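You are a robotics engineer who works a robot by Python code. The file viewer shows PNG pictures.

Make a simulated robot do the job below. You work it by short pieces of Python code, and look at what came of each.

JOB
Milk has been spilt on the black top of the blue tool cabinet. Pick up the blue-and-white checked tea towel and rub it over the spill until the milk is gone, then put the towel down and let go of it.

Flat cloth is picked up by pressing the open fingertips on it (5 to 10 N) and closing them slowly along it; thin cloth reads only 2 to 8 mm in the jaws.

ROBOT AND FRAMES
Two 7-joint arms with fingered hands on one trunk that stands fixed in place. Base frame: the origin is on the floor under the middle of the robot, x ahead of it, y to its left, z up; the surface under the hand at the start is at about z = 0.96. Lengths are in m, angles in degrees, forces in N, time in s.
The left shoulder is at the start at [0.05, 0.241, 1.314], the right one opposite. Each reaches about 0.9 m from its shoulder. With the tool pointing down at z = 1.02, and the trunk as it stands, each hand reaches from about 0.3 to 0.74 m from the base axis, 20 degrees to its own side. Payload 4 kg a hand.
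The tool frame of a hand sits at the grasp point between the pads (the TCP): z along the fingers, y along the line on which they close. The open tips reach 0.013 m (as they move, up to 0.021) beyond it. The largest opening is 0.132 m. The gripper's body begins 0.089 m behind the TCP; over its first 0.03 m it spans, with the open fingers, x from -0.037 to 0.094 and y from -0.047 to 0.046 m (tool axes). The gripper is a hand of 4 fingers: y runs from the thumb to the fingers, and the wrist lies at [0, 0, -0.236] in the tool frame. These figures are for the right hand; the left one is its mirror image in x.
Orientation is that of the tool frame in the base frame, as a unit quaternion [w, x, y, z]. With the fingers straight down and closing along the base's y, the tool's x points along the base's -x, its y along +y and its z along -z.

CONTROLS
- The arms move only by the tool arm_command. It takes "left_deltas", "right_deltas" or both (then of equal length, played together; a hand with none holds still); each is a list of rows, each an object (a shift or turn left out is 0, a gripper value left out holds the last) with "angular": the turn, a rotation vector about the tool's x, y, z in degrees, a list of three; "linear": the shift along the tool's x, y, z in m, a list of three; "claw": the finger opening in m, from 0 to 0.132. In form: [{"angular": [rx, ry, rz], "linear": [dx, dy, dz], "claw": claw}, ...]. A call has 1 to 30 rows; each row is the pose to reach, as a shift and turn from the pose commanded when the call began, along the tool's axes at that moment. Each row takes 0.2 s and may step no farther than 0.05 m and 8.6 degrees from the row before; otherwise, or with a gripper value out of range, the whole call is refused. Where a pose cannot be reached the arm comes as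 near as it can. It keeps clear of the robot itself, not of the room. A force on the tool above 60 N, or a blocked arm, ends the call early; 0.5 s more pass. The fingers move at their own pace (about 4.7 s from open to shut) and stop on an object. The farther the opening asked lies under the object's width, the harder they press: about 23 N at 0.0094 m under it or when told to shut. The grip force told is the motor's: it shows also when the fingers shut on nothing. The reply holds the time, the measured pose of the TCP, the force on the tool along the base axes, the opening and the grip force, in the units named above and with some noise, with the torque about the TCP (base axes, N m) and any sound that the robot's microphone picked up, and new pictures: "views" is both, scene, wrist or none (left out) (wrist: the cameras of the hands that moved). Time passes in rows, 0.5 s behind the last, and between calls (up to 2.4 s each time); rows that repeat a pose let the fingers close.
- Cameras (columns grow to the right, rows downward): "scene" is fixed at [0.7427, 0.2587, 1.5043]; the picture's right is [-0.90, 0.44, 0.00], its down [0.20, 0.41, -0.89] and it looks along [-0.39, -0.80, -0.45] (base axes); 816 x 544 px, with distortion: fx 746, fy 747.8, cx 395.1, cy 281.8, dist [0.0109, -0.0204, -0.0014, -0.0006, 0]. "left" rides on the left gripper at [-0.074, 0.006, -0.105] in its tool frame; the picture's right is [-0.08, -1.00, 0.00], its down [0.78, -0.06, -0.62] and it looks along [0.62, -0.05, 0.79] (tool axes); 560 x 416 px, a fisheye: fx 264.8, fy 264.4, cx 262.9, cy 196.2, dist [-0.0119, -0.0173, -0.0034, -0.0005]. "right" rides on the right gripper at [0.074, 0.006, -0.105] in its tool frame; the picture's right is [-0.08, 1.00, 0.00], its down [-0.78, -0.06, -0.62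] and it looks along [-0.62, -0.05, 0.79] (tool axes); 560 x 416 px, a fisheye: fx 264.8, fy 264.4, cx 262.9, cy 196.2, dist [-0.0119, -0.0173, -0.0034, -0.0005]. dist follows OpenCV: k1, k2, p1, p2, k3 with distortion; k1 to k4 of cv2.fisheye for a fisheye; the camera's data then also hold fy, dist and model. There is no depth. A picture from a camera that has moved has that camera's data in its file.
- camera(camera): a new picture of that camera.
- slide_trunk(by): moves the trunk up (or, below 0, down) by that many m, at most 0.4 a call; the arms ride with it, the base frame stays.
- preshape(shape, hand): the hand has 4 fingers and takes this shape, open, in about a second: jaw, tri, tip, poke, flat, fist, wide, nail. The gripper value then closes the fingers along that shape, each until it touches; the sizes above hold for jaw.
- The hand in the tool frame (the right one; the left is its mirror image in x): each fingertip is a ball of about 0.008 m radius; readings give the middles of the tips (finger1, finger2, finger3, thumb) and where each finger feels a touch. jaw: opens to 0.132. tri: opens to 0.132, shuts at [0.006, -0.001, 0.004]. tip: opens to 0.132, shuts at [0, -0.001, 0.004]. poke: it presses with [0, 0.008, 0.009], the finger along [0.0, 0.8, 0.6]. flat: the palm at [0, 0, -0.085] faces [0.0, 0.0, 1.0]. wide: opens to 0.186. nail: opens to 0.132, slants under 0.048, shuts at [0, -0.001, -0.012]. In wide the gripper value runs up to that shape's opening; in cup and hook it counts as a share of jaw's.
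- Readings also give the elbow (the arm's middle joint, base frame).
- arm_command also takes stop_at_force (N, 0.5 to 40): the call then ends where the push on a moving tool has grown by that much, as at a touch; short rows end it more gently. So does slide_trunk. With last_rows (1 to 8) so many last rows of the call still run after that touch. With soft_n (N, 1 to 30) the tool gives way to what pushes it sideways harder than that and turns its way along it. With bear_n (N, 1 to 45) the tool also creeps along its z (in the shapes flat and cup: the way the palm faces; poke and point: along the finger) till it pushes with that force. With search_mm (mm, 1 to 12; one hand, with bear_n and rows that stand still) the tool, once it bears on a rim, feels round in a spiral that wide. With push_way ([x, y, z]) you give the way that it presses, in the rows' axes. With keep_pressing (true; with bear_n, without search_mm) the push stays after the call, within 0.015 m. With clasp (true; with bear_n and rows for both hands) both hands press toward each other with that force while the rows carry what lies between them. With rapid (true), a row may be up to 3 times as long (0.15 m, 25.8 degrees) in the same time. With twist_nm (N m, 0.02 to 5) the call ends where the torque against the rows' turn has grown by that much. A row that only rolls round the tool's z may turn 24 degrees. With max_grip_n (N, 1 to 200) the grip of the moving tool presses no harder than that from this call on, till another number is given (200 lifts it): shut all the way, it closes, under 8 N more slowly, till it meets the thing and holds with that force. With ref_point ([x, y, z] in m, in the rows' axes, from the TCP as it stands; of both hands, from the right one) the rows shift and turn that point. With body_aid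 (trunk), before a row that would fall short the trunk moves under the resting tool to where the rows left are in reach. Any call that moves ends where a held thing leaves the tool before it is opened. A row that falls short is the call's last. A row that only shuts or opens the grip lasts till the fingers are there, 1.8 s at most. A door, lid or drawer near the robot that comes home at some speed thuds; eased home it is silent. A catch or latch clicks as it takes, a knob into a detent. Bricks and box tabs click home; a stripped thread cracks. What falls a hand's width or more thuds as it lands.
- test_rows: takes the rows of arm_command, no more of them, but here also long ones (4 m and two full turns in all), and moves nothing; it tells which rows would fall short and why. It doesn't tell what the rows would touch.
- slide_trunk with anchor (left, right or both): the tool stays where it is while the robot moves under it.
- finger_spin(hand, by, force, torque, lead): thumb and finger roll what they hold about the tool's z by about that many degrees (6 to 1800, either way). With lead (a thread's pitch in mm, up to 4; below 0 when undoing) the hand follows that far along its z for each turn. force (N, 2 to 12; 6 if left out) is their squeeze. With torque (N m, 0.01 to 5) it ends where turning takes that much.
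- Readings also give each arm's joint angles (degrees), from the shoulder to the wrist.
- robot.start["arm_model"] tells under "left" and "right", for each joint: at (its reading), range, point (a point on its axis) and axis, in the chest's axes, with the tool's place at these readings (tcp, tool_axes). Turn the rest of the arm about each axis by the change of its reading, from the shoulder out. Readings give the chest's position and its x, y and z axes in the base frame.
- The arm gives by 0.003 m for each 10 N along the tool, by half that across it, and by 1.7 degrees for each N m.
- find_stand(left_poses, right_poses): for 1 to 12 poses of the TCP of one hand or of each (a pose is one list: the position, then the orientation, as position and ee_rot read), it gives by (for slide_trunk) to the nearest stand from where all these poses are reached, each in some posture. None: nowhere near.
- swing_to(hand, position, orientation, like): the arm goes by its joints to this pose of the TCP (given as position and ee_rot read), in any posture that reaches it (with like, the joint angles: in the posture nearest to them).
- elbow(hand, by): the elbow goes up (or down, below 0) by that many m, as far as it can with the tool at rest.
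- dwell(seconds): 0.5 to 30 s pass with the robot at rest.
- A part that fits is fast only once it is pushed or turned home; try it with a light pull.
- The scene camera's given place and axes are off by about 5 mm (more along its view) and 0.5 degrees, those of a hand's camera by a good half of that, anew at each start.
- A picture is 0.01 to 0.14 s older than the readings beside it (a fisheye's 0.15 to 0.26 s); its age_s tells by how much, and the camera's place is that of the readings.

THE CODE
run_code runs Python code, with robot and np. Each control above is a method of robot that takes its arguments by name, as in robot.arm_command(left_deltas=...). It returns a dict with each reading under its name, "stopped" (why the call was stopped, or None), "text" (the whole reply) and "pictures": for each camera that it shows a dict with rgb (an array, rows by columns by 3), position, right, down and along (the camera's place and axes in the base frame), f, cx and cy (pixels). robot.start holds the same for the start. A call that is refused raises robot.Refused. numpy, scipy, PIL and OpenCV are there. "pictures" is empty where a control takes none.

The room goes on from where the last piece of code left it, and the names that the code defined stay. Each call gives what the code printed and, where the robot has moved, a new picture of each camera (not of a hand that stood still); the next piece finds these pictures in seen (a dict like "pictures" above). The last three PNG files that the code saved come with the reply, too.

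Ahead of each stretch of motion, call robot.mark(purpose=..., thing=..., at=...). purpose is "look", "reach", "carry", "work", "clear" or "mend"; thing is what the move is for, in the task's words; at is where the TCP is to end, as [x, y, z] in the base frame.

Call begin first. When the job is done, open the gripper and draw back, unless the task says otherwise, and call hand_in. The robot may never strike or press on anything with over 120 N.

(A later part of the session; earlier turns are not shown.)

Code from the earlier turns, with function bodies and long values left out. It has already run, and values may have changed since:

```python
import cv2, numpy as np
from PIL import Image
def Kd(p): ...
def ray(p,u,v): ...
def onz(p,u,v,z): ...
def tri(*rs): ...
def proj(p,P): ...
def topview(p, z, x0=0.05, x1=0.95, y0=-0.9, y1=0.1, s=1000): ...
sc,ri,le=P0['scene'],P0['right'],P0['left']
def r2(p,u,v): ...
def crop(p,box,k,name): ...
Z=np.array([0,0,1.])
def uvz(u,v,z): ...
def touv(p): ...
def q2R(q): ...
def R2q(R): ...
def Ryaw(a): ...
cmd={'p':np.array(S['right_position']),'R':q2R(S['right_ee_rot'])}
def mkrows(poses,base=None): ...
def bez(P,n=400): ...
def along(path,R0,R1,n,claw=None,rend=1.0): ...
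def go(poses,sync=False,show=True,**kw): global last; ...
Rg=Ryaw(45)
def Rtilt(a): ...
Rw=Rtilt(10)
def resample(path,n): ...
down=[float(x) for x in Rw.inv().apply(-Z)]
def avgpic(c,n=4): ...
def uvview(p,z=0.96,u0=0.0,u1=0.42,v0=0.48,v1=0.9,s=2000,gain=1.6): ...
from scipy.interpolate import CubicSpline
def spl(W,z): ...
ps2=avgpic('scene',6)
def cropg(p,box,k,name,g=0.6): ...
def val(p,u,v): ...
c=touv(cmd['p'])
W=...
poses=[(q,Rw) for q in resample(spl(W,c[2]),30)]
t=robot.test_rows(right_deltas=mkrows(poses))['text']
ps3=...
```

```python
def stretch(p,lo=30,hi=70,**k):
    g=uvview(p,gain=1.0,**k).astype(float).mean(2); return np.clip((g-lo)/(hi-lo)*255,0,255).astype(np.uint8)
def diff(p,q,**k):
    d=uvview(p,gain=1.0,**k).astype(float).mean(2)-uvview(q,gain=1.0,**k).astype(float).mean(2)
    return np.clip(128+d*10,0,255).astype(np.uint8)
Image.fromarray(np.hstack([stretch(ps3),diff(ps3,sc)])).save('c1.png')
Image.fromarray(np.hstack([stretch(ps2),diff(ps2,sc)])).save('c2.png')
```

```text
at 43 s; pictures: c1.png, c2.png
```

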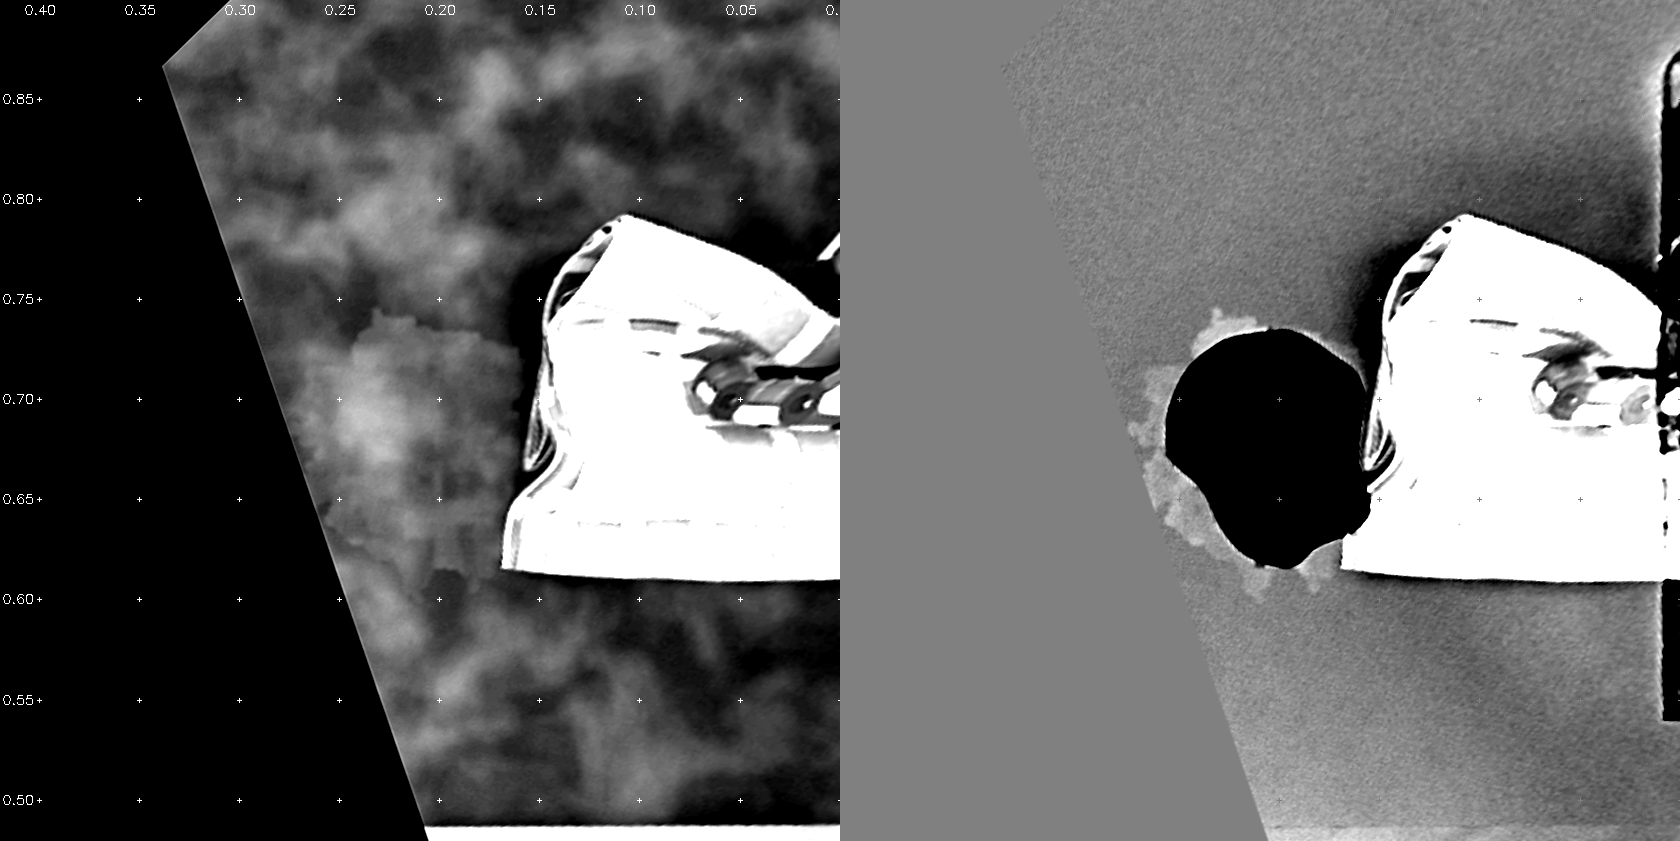

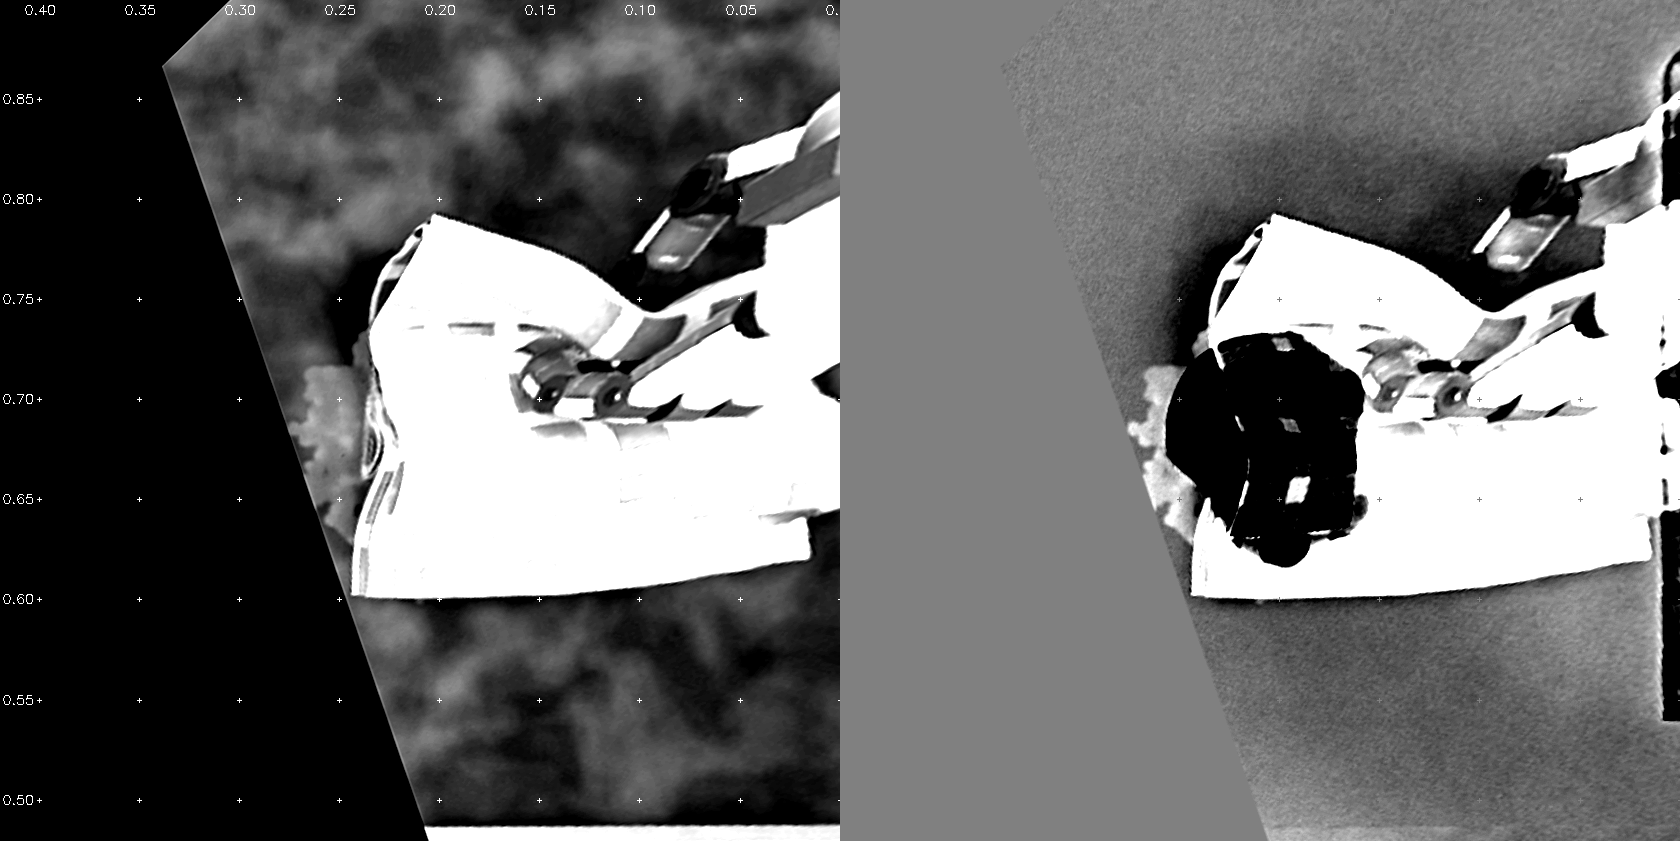

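```python
cmd['R']=Rw; c=touv(cmd['p'])
W=[c[:2],(0.12,0.665),(0.19,0.622),(0.255,0.65),(0.275,0.71),(0.235,0.762),(0.17,0.752),(0.152,0.69),(0.20,0.645),(0.258,0.68),(0.25,0.745),(0.195,0.755),(0.172,0.70),(0.215,0.665),(0.262,0.70),(0.235,0.76)]
poses=[(q,Rw) for q in resample(spl(W,c[2]),30)]
robot.mark(purpose='work',thing='rub the tea towel over the last film of milk',at=[float(x) for x in uvz(0.03,0.72,c[2])])
r=go(poses,sync=True,bear_n=11,push_way=down)
if not r['stopped'] and r['right_opening']>0.005:
    cmd['R']=Rw; c=touv(cmd['p'])
    W=[c[:2],(0.17,0.745),(0.145,0.68),(0.185,0.625),(0.25,0.645),(0.265,0.71),(0.215,0.745),(0.17,0.70),(0.205,0.655),(0.262,0.675),(0.262,0.735),(0.20,0.755),(0.11,0.735),(0.03,0.72)]
    poses=[(q,Rw) for q in resample(spl(W,c[2]),28)]
    r=go(poses,sync=True,bear_n=11,push_way=down)
ps4=avgpic('scene',6)
Image.fromarray(np.hstack([stretch(ps4),diff(ps4,sc)])).save('c1.png')
Image.fromarray(diff(ps4,ps3)).save('c2.png')
for uv in [(0.255,0.68),(0.255,0.70),(0.25,0.66),(0.28,0.74),(0.28,0.8),(0.2,0.55)]: print(uv,val(sc,*uv),val(ps2,*uv),val(ps3,*uv),val(ps4,*uv))
```

```text
[0.05  0.622] [0.276 0.767]
len 1.035 step 0.036
time_s: 49.0
right_position: [0.701, -0.37, 0.9787]
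right_ee_rot: [0.034, -0.381, 0.92, -0.081]
right_ft_force: [-0.5, 4.4, 11.1]
right_ft_torque: [0.08, 0.06, -0.06]
right_opening: 0.0097
right_grip_force: 23.4
right_shape: jaw
right_fingertips: [[0.0234, 0.0069, 0.0031], [-0.0003, 0.0103, 0.0037], [-0.0227, 0.0086, 0.0032], [0.0002, -0.0095, 0.0022]]
right_joint angles: [96.6, -2.2, -35.4, 40.6, -144.4, 54.9, 24.5]
right_elbow: [0.3942, -0.2471, 1.3305]
right joints allow a turn about the tool's z of: [150.0, -200.0] 
uvz [0.2341 0.7573 0.9787]
[0.03  0.623] [0.271 0.757]
len 0.917 step 0.035
time_s: 55.1
right_position: [0.5342, -0.4899, 0.9789]
right_ee_rot: [0.037, -0.38, 0.92, -0.084]
right_ft_force: [4.3, 3.1, 10.8]
right_ft_torque: [0.06, -0.01, -0.1]
right_opening: 0.0099
right_grip_force: 22.8
right_shape: jaw
right_fingertips: [[0.0234, 0.0069, 0.0031], [-0.0003, 0.0103, 0.0037], [-0.0227, 0.0086, 0.0032], [0.0002, -0.0095, 0.0022]]
right_joint angles: [117.9, 8.5, -28.5, 88.9, -139.5, 26.6, -10.2]
right_elbow: [0.361, -0.305, 1.4488]
right joints allow a turn about the tool's z of: [200.0, -180.0] 
uvz [0.0313 0.7241 0.9789]
(0.255, 0.68) 113.2 52.7 49.5 45.6
(0.255, 0.7) 57.7 51.1 49.0 46.6
(0.25, 0.66) 42.2 52.0 47.8 42.5
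(0.28, 0.74) 40.2 38.1 40.0 40.2
(0.28, 0.8) 43.6 43.1 44.0 44.1
(0.2, 0.55) 49.6 47.3 51.6 52.4
at 55 s; pictures: scene, right, c1.png, c2.png
```

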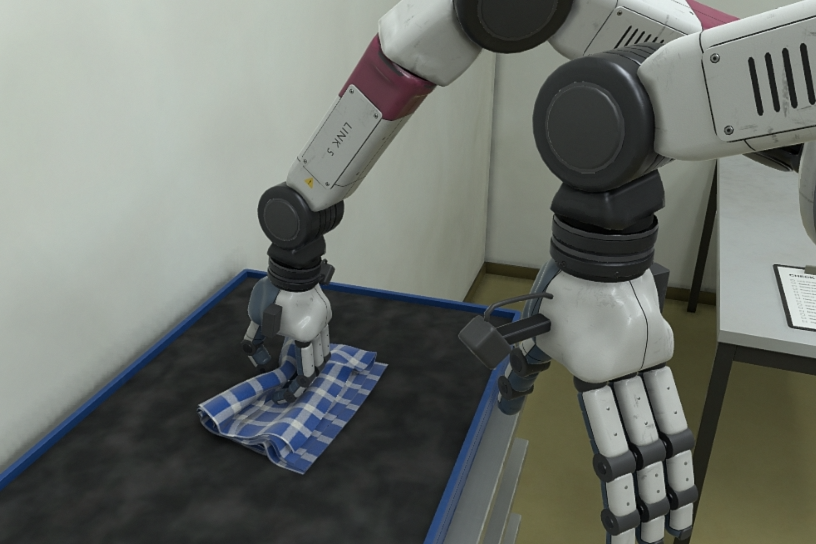

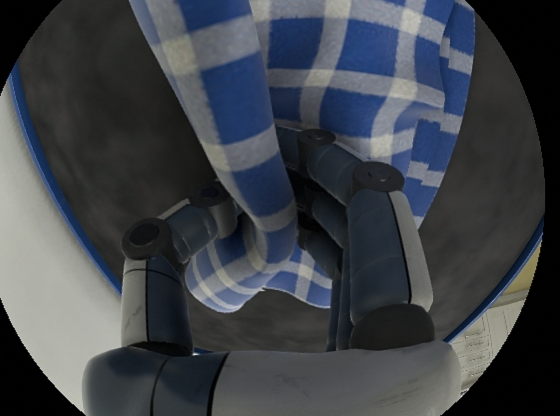

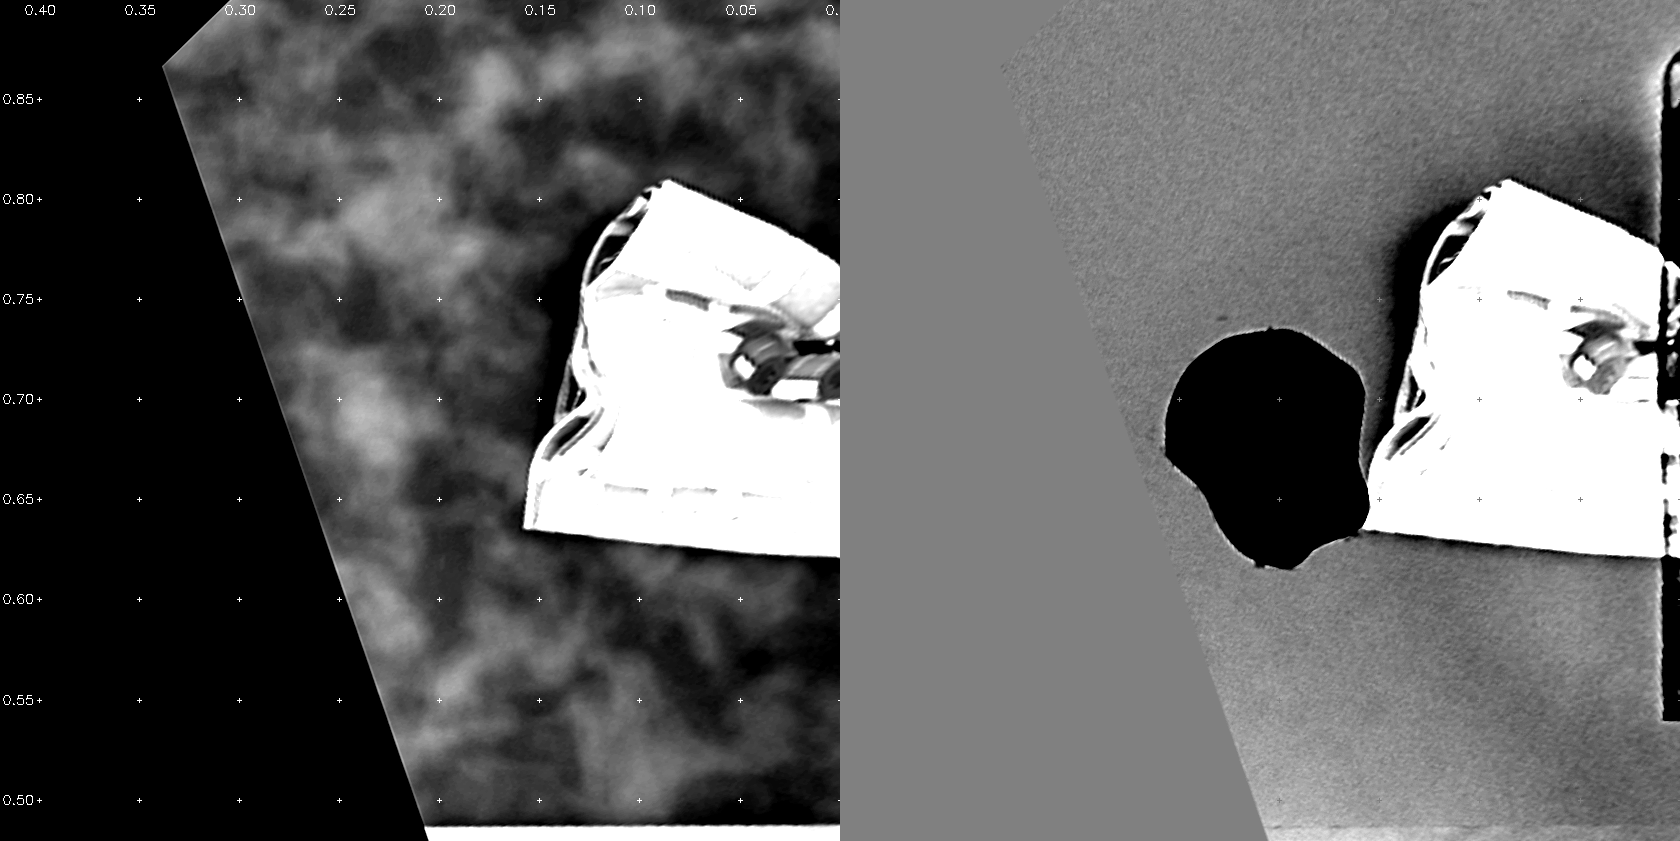

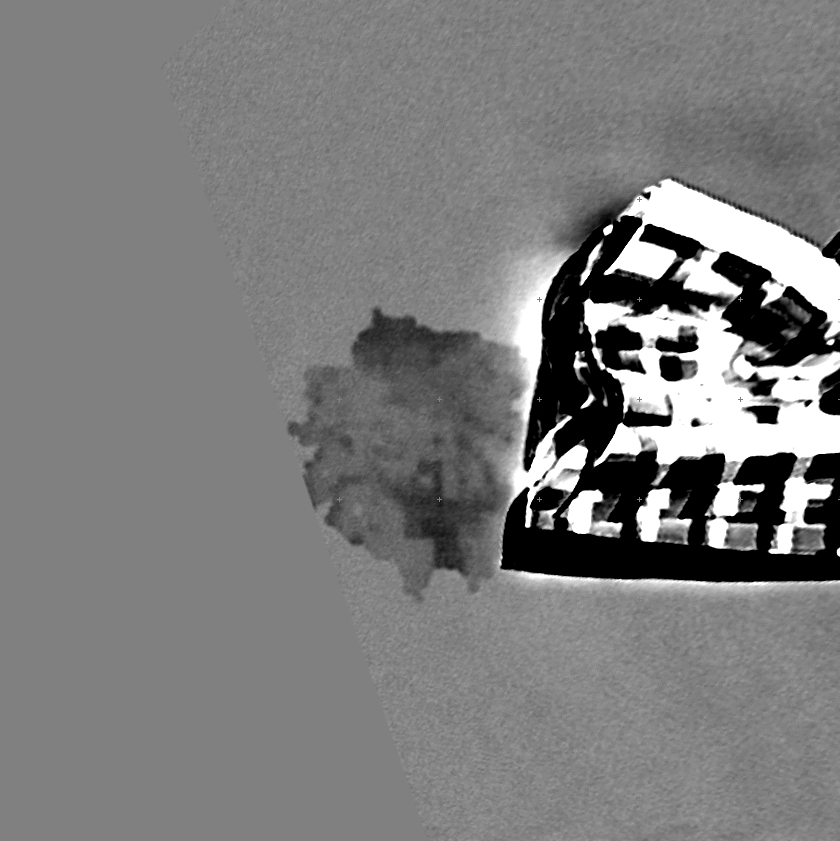

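```python
D=uvz(-0.10,0.735,0.99)
robot.mark(purpose='carry',thing='put the tea towel down',at=[float(x) for x in D])
p=cmd['p'].copy();cmd['R']=Rw
r=go(along(bez([p,p+Z*0.06,D+Z*0.05,D]),Rw,Rg,9))
ps5=avgpic('scene',6)
Image.fromarray(np.hstack([stretch(ps5),diff(ps5,sc)])).save('c1.png')
pr5=avgpic('right',4)
cropg(pr5,(130,220,430,380),5,'c2.png',0.7)
```

```text
time_s: 57.5
right_position: [0.4454, -0.5919, 0.9866]
right_ee_rot: [-0.001, -0.382, 0.924, -0.002]
right_ft_force: [0.5, 0.0, 3.3]
right_ft_torque: [0.01, -0.03, -0.03]
right_opening: 0.0088
right_grip_force: 23.0
right_shape: jaw
right_fingertips: [[0.0231, 0.0079, 0.0036], [-0.0003, 0.0112, 0.0048], [-0.0227, 0.0086, 0.0032], [0.0003, -0.0103, 0.0008]]
right_joint angles: [117.1, 20.7, -39.7, 82.7, -139.7, 43.1, -23.1]
right_elbow: [0.3425, -0.38, 1.4389]
right joints allow a turn about the tool's z of: [210.0, -160.0] 
uvz [-0.1036  0.7335  0.9866]
at 58 s; pictures: scene, right, c1.png, c2.png
```

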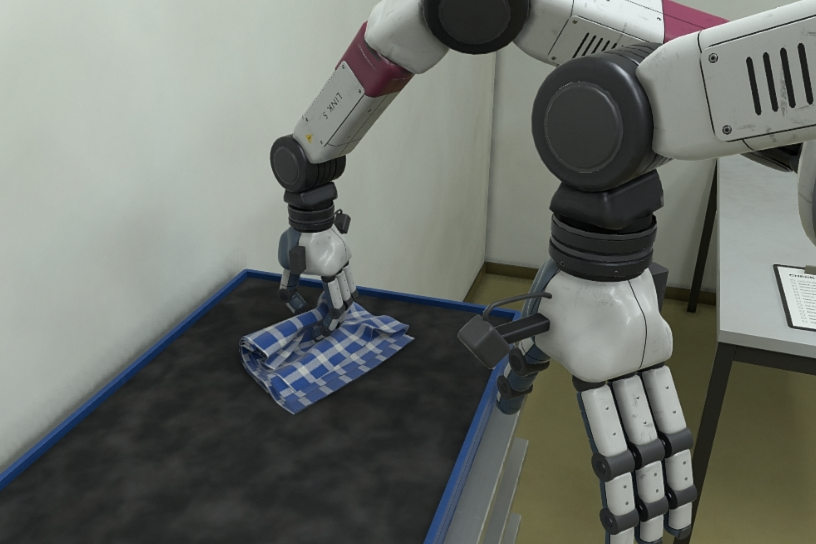

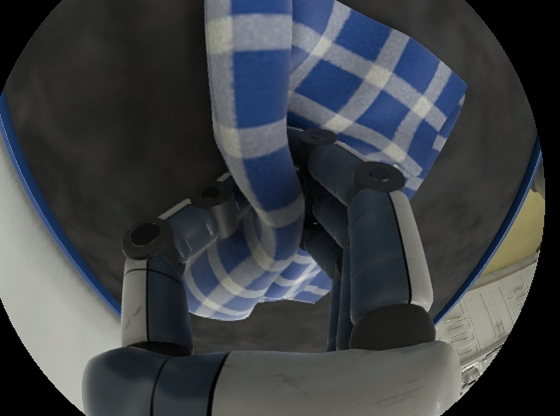

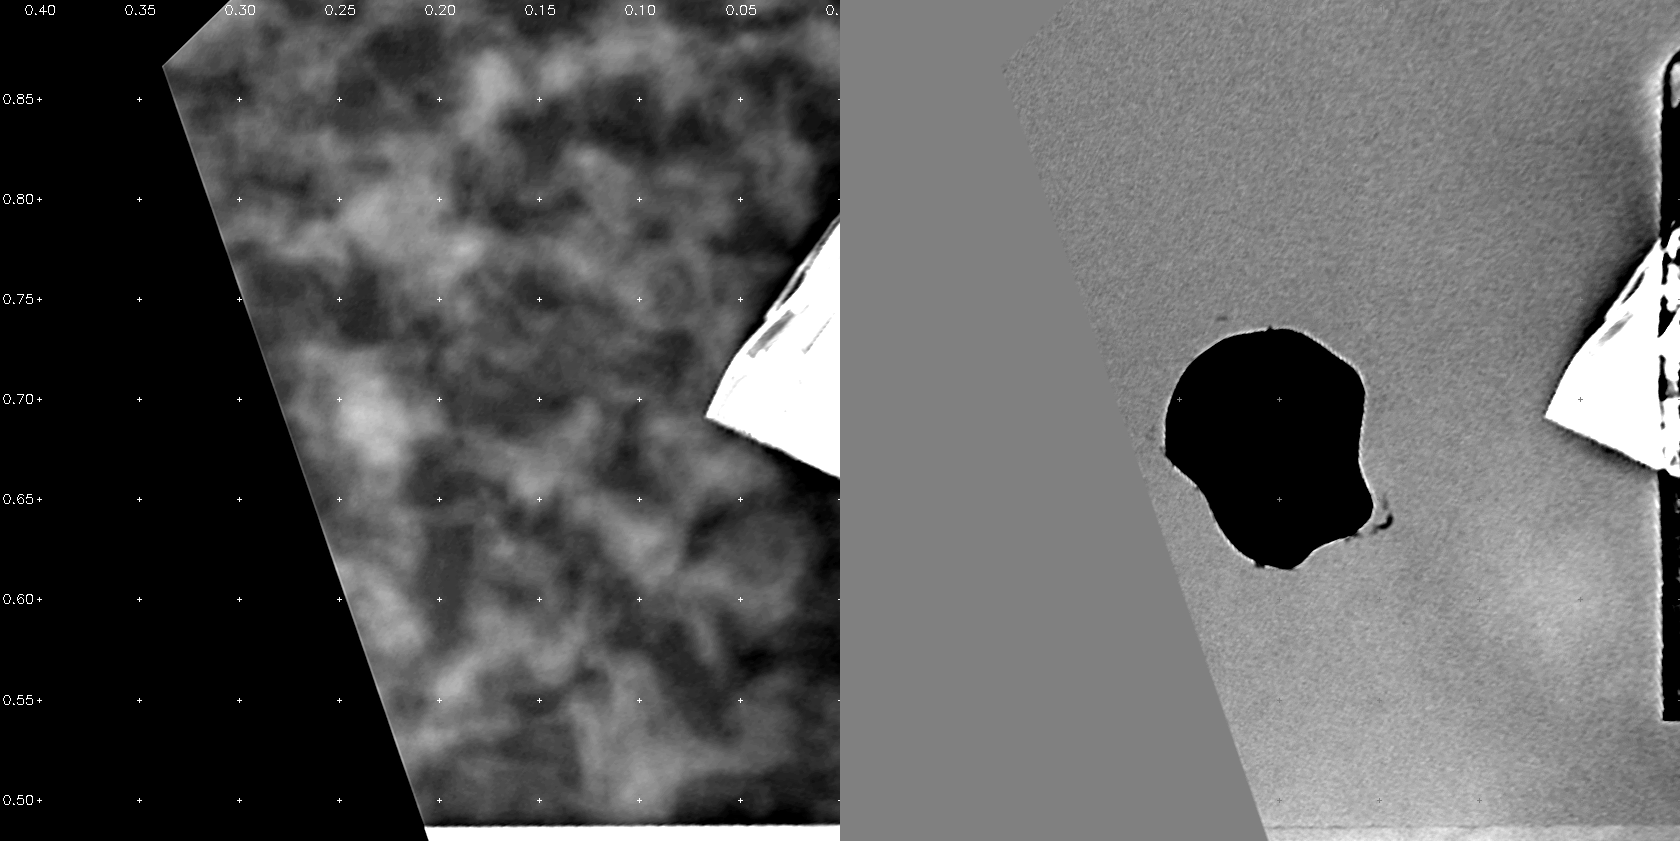

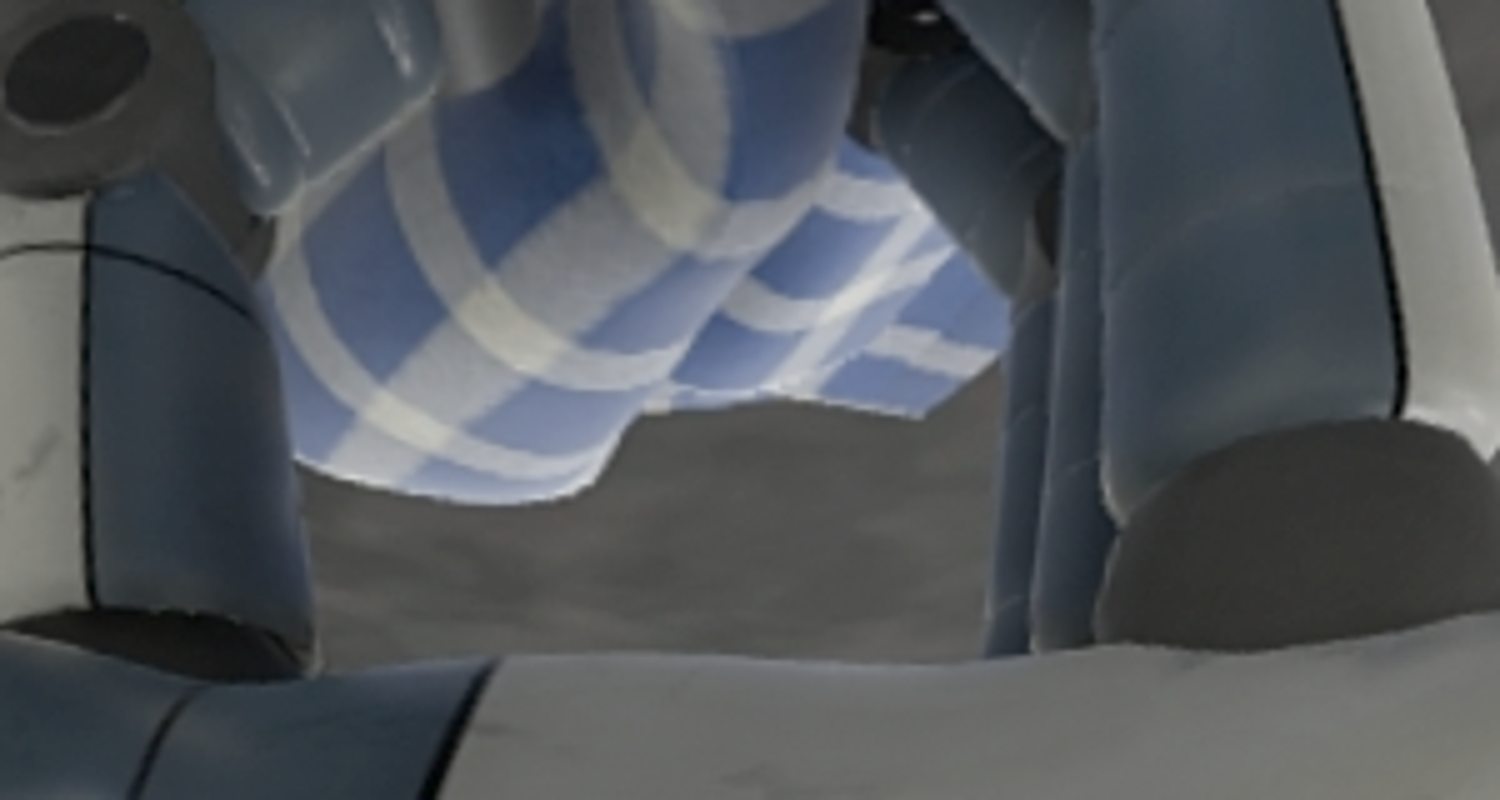

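```python
E=uvz(-0.06,0.62,1.17)
robot.mark(purpose='clear',thing='let go of the tea towel',at=[float(x) for x in E])
p=cmd['p'].copy()
poses=[(p+Z*0.0015*i,Rg,0.132) for i in range(1,12)]
p1=poses[-1][0]
poses+=along(bez([p1,p1+Z*0.13,E]),Rg,Rg,12,claw=0.132)
r=go(poses)
ps6=avgpic('scene',4);pr6=avgpic('right',6)
Image.fromarray(np.hstack([uvview(pr6,gain=1.8),uvview(ri,gain=1.8)])).save('c1.png')
Image.fromarray(diff(ps6,sc,u0=-0.3,u1=0.42,v0=0.45,v1=0.95,s=1600)).save('c2.png')
```

```text
time_s: 62.7
right_position: [0.3924, -0.4813, 1.1644]
right_ee_rot: [-0.002, -0.382, 0.924, -0.001]
right_ft_force: [0.2, -0.9, 0.4]
right_ft_torque: [-0.02, -0.01, 0.02]
right_opening: 0.1316
right_grip_force: 0.0
right_shape: jaw
right_fingertips: [[0.0235, 0.0736, 0.0056], [-0.0001, 0.0742, 0.005], [-0.0219, 0.0731, 0.0049], [0.0001, -0.0742, 0.0038]]
right_joint angles: [142.4, -3.9, -49.7, 110.4, -141.2, 52.4, -22.8]
right_elbow: [0.274, -0.2425, 1.5746]
right joints allow a turn about the tool's z of: [210.0, -160.0] 
uvz [-0.0629  0.6178  1.1644]
at 63 s; pictures: scene, right, c1.png, c2.png
```

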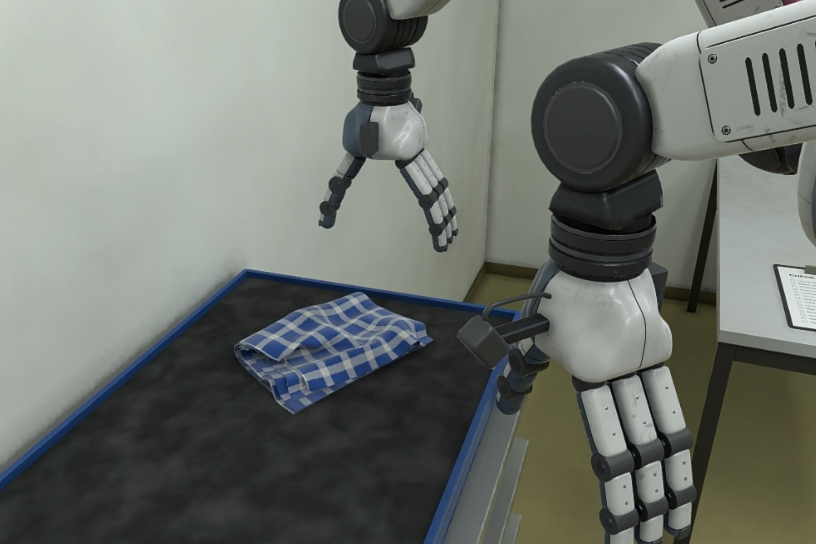

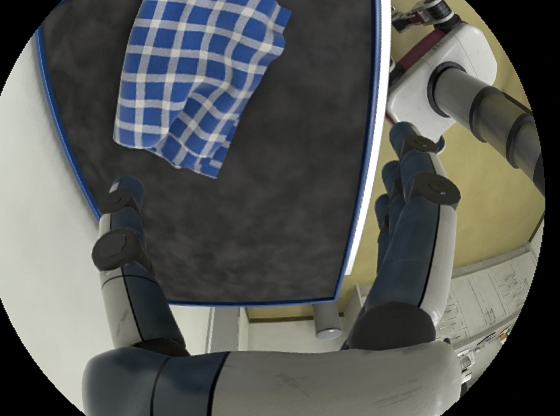

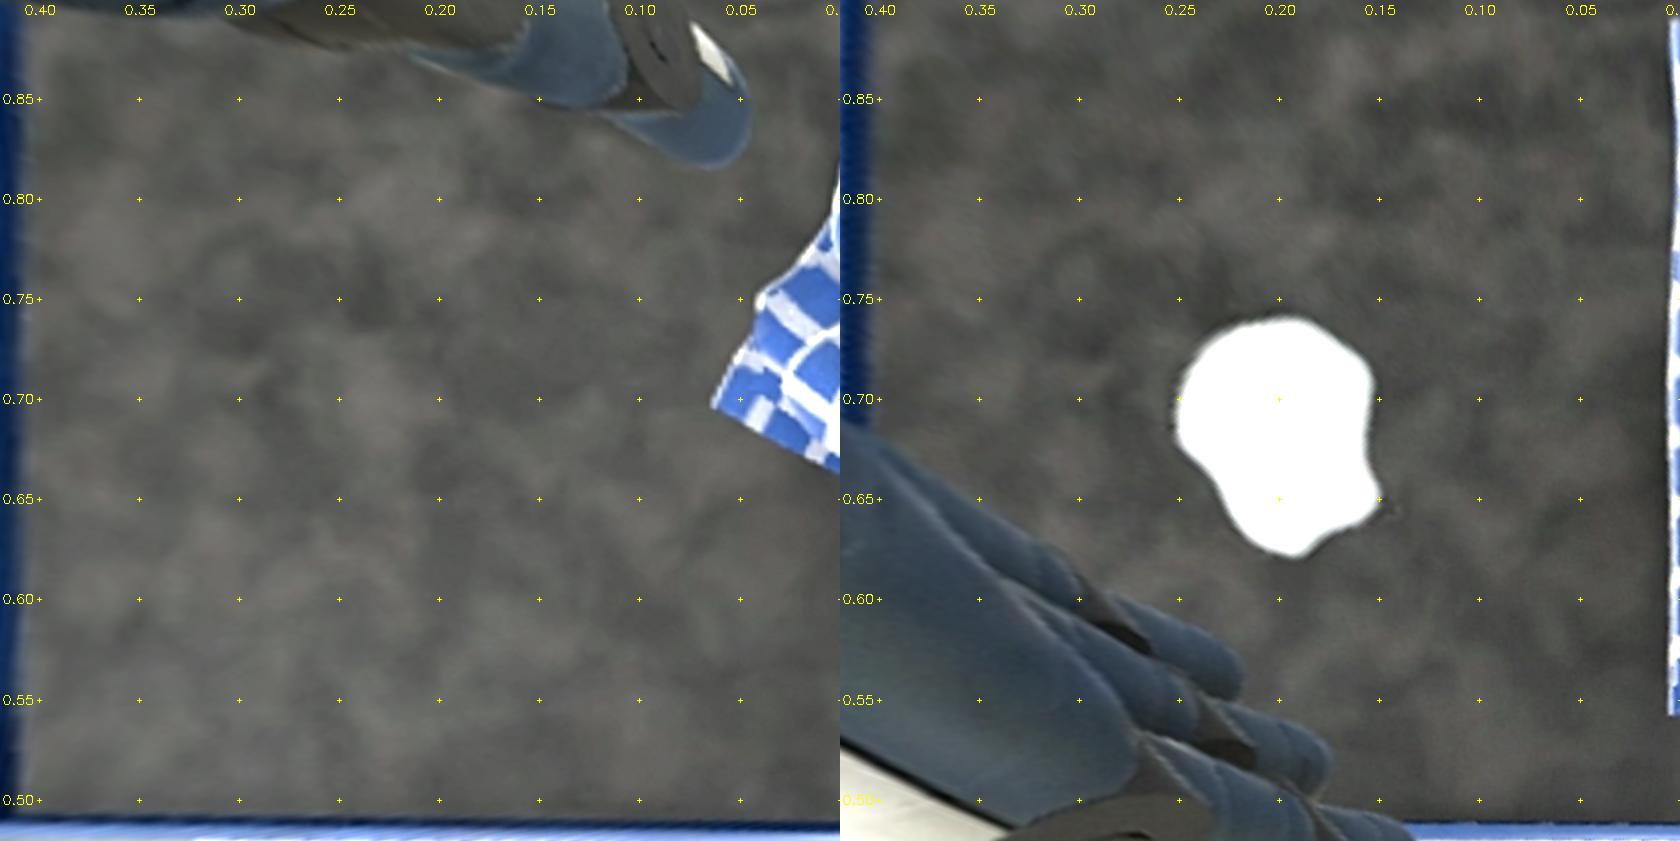

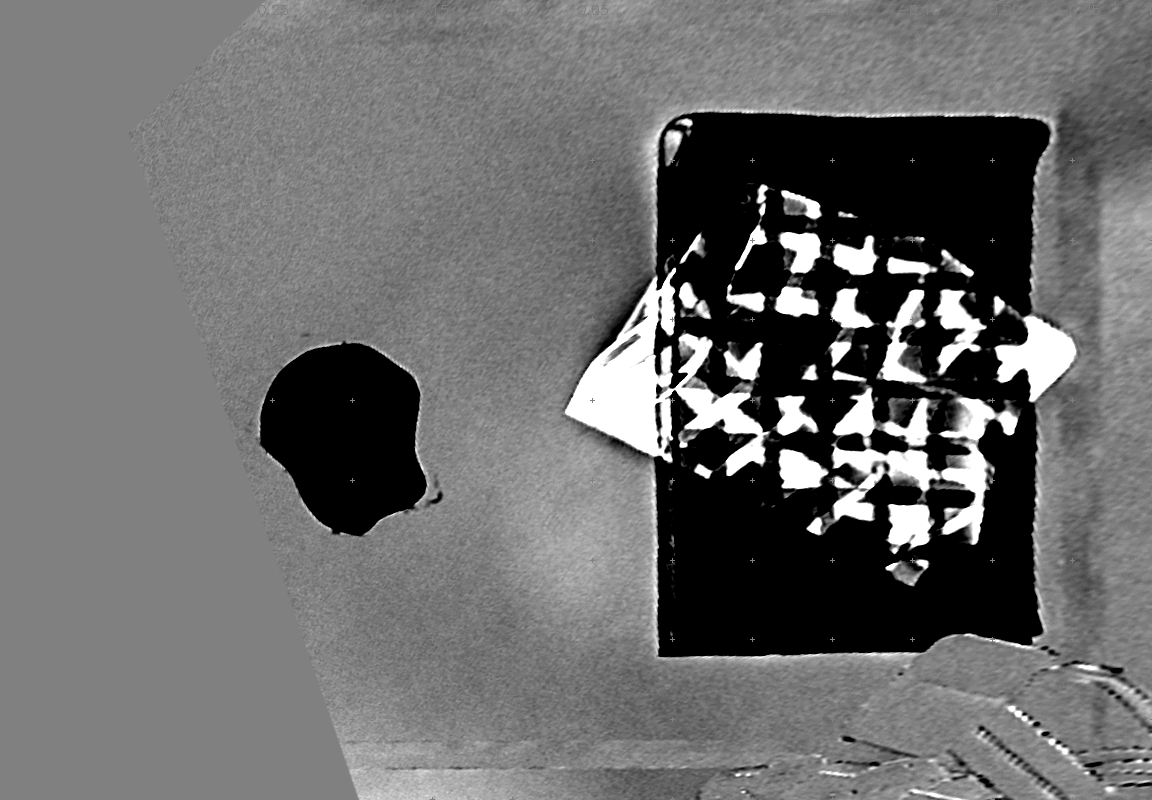

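Request:
hand_in()

```text
Handed in.
```

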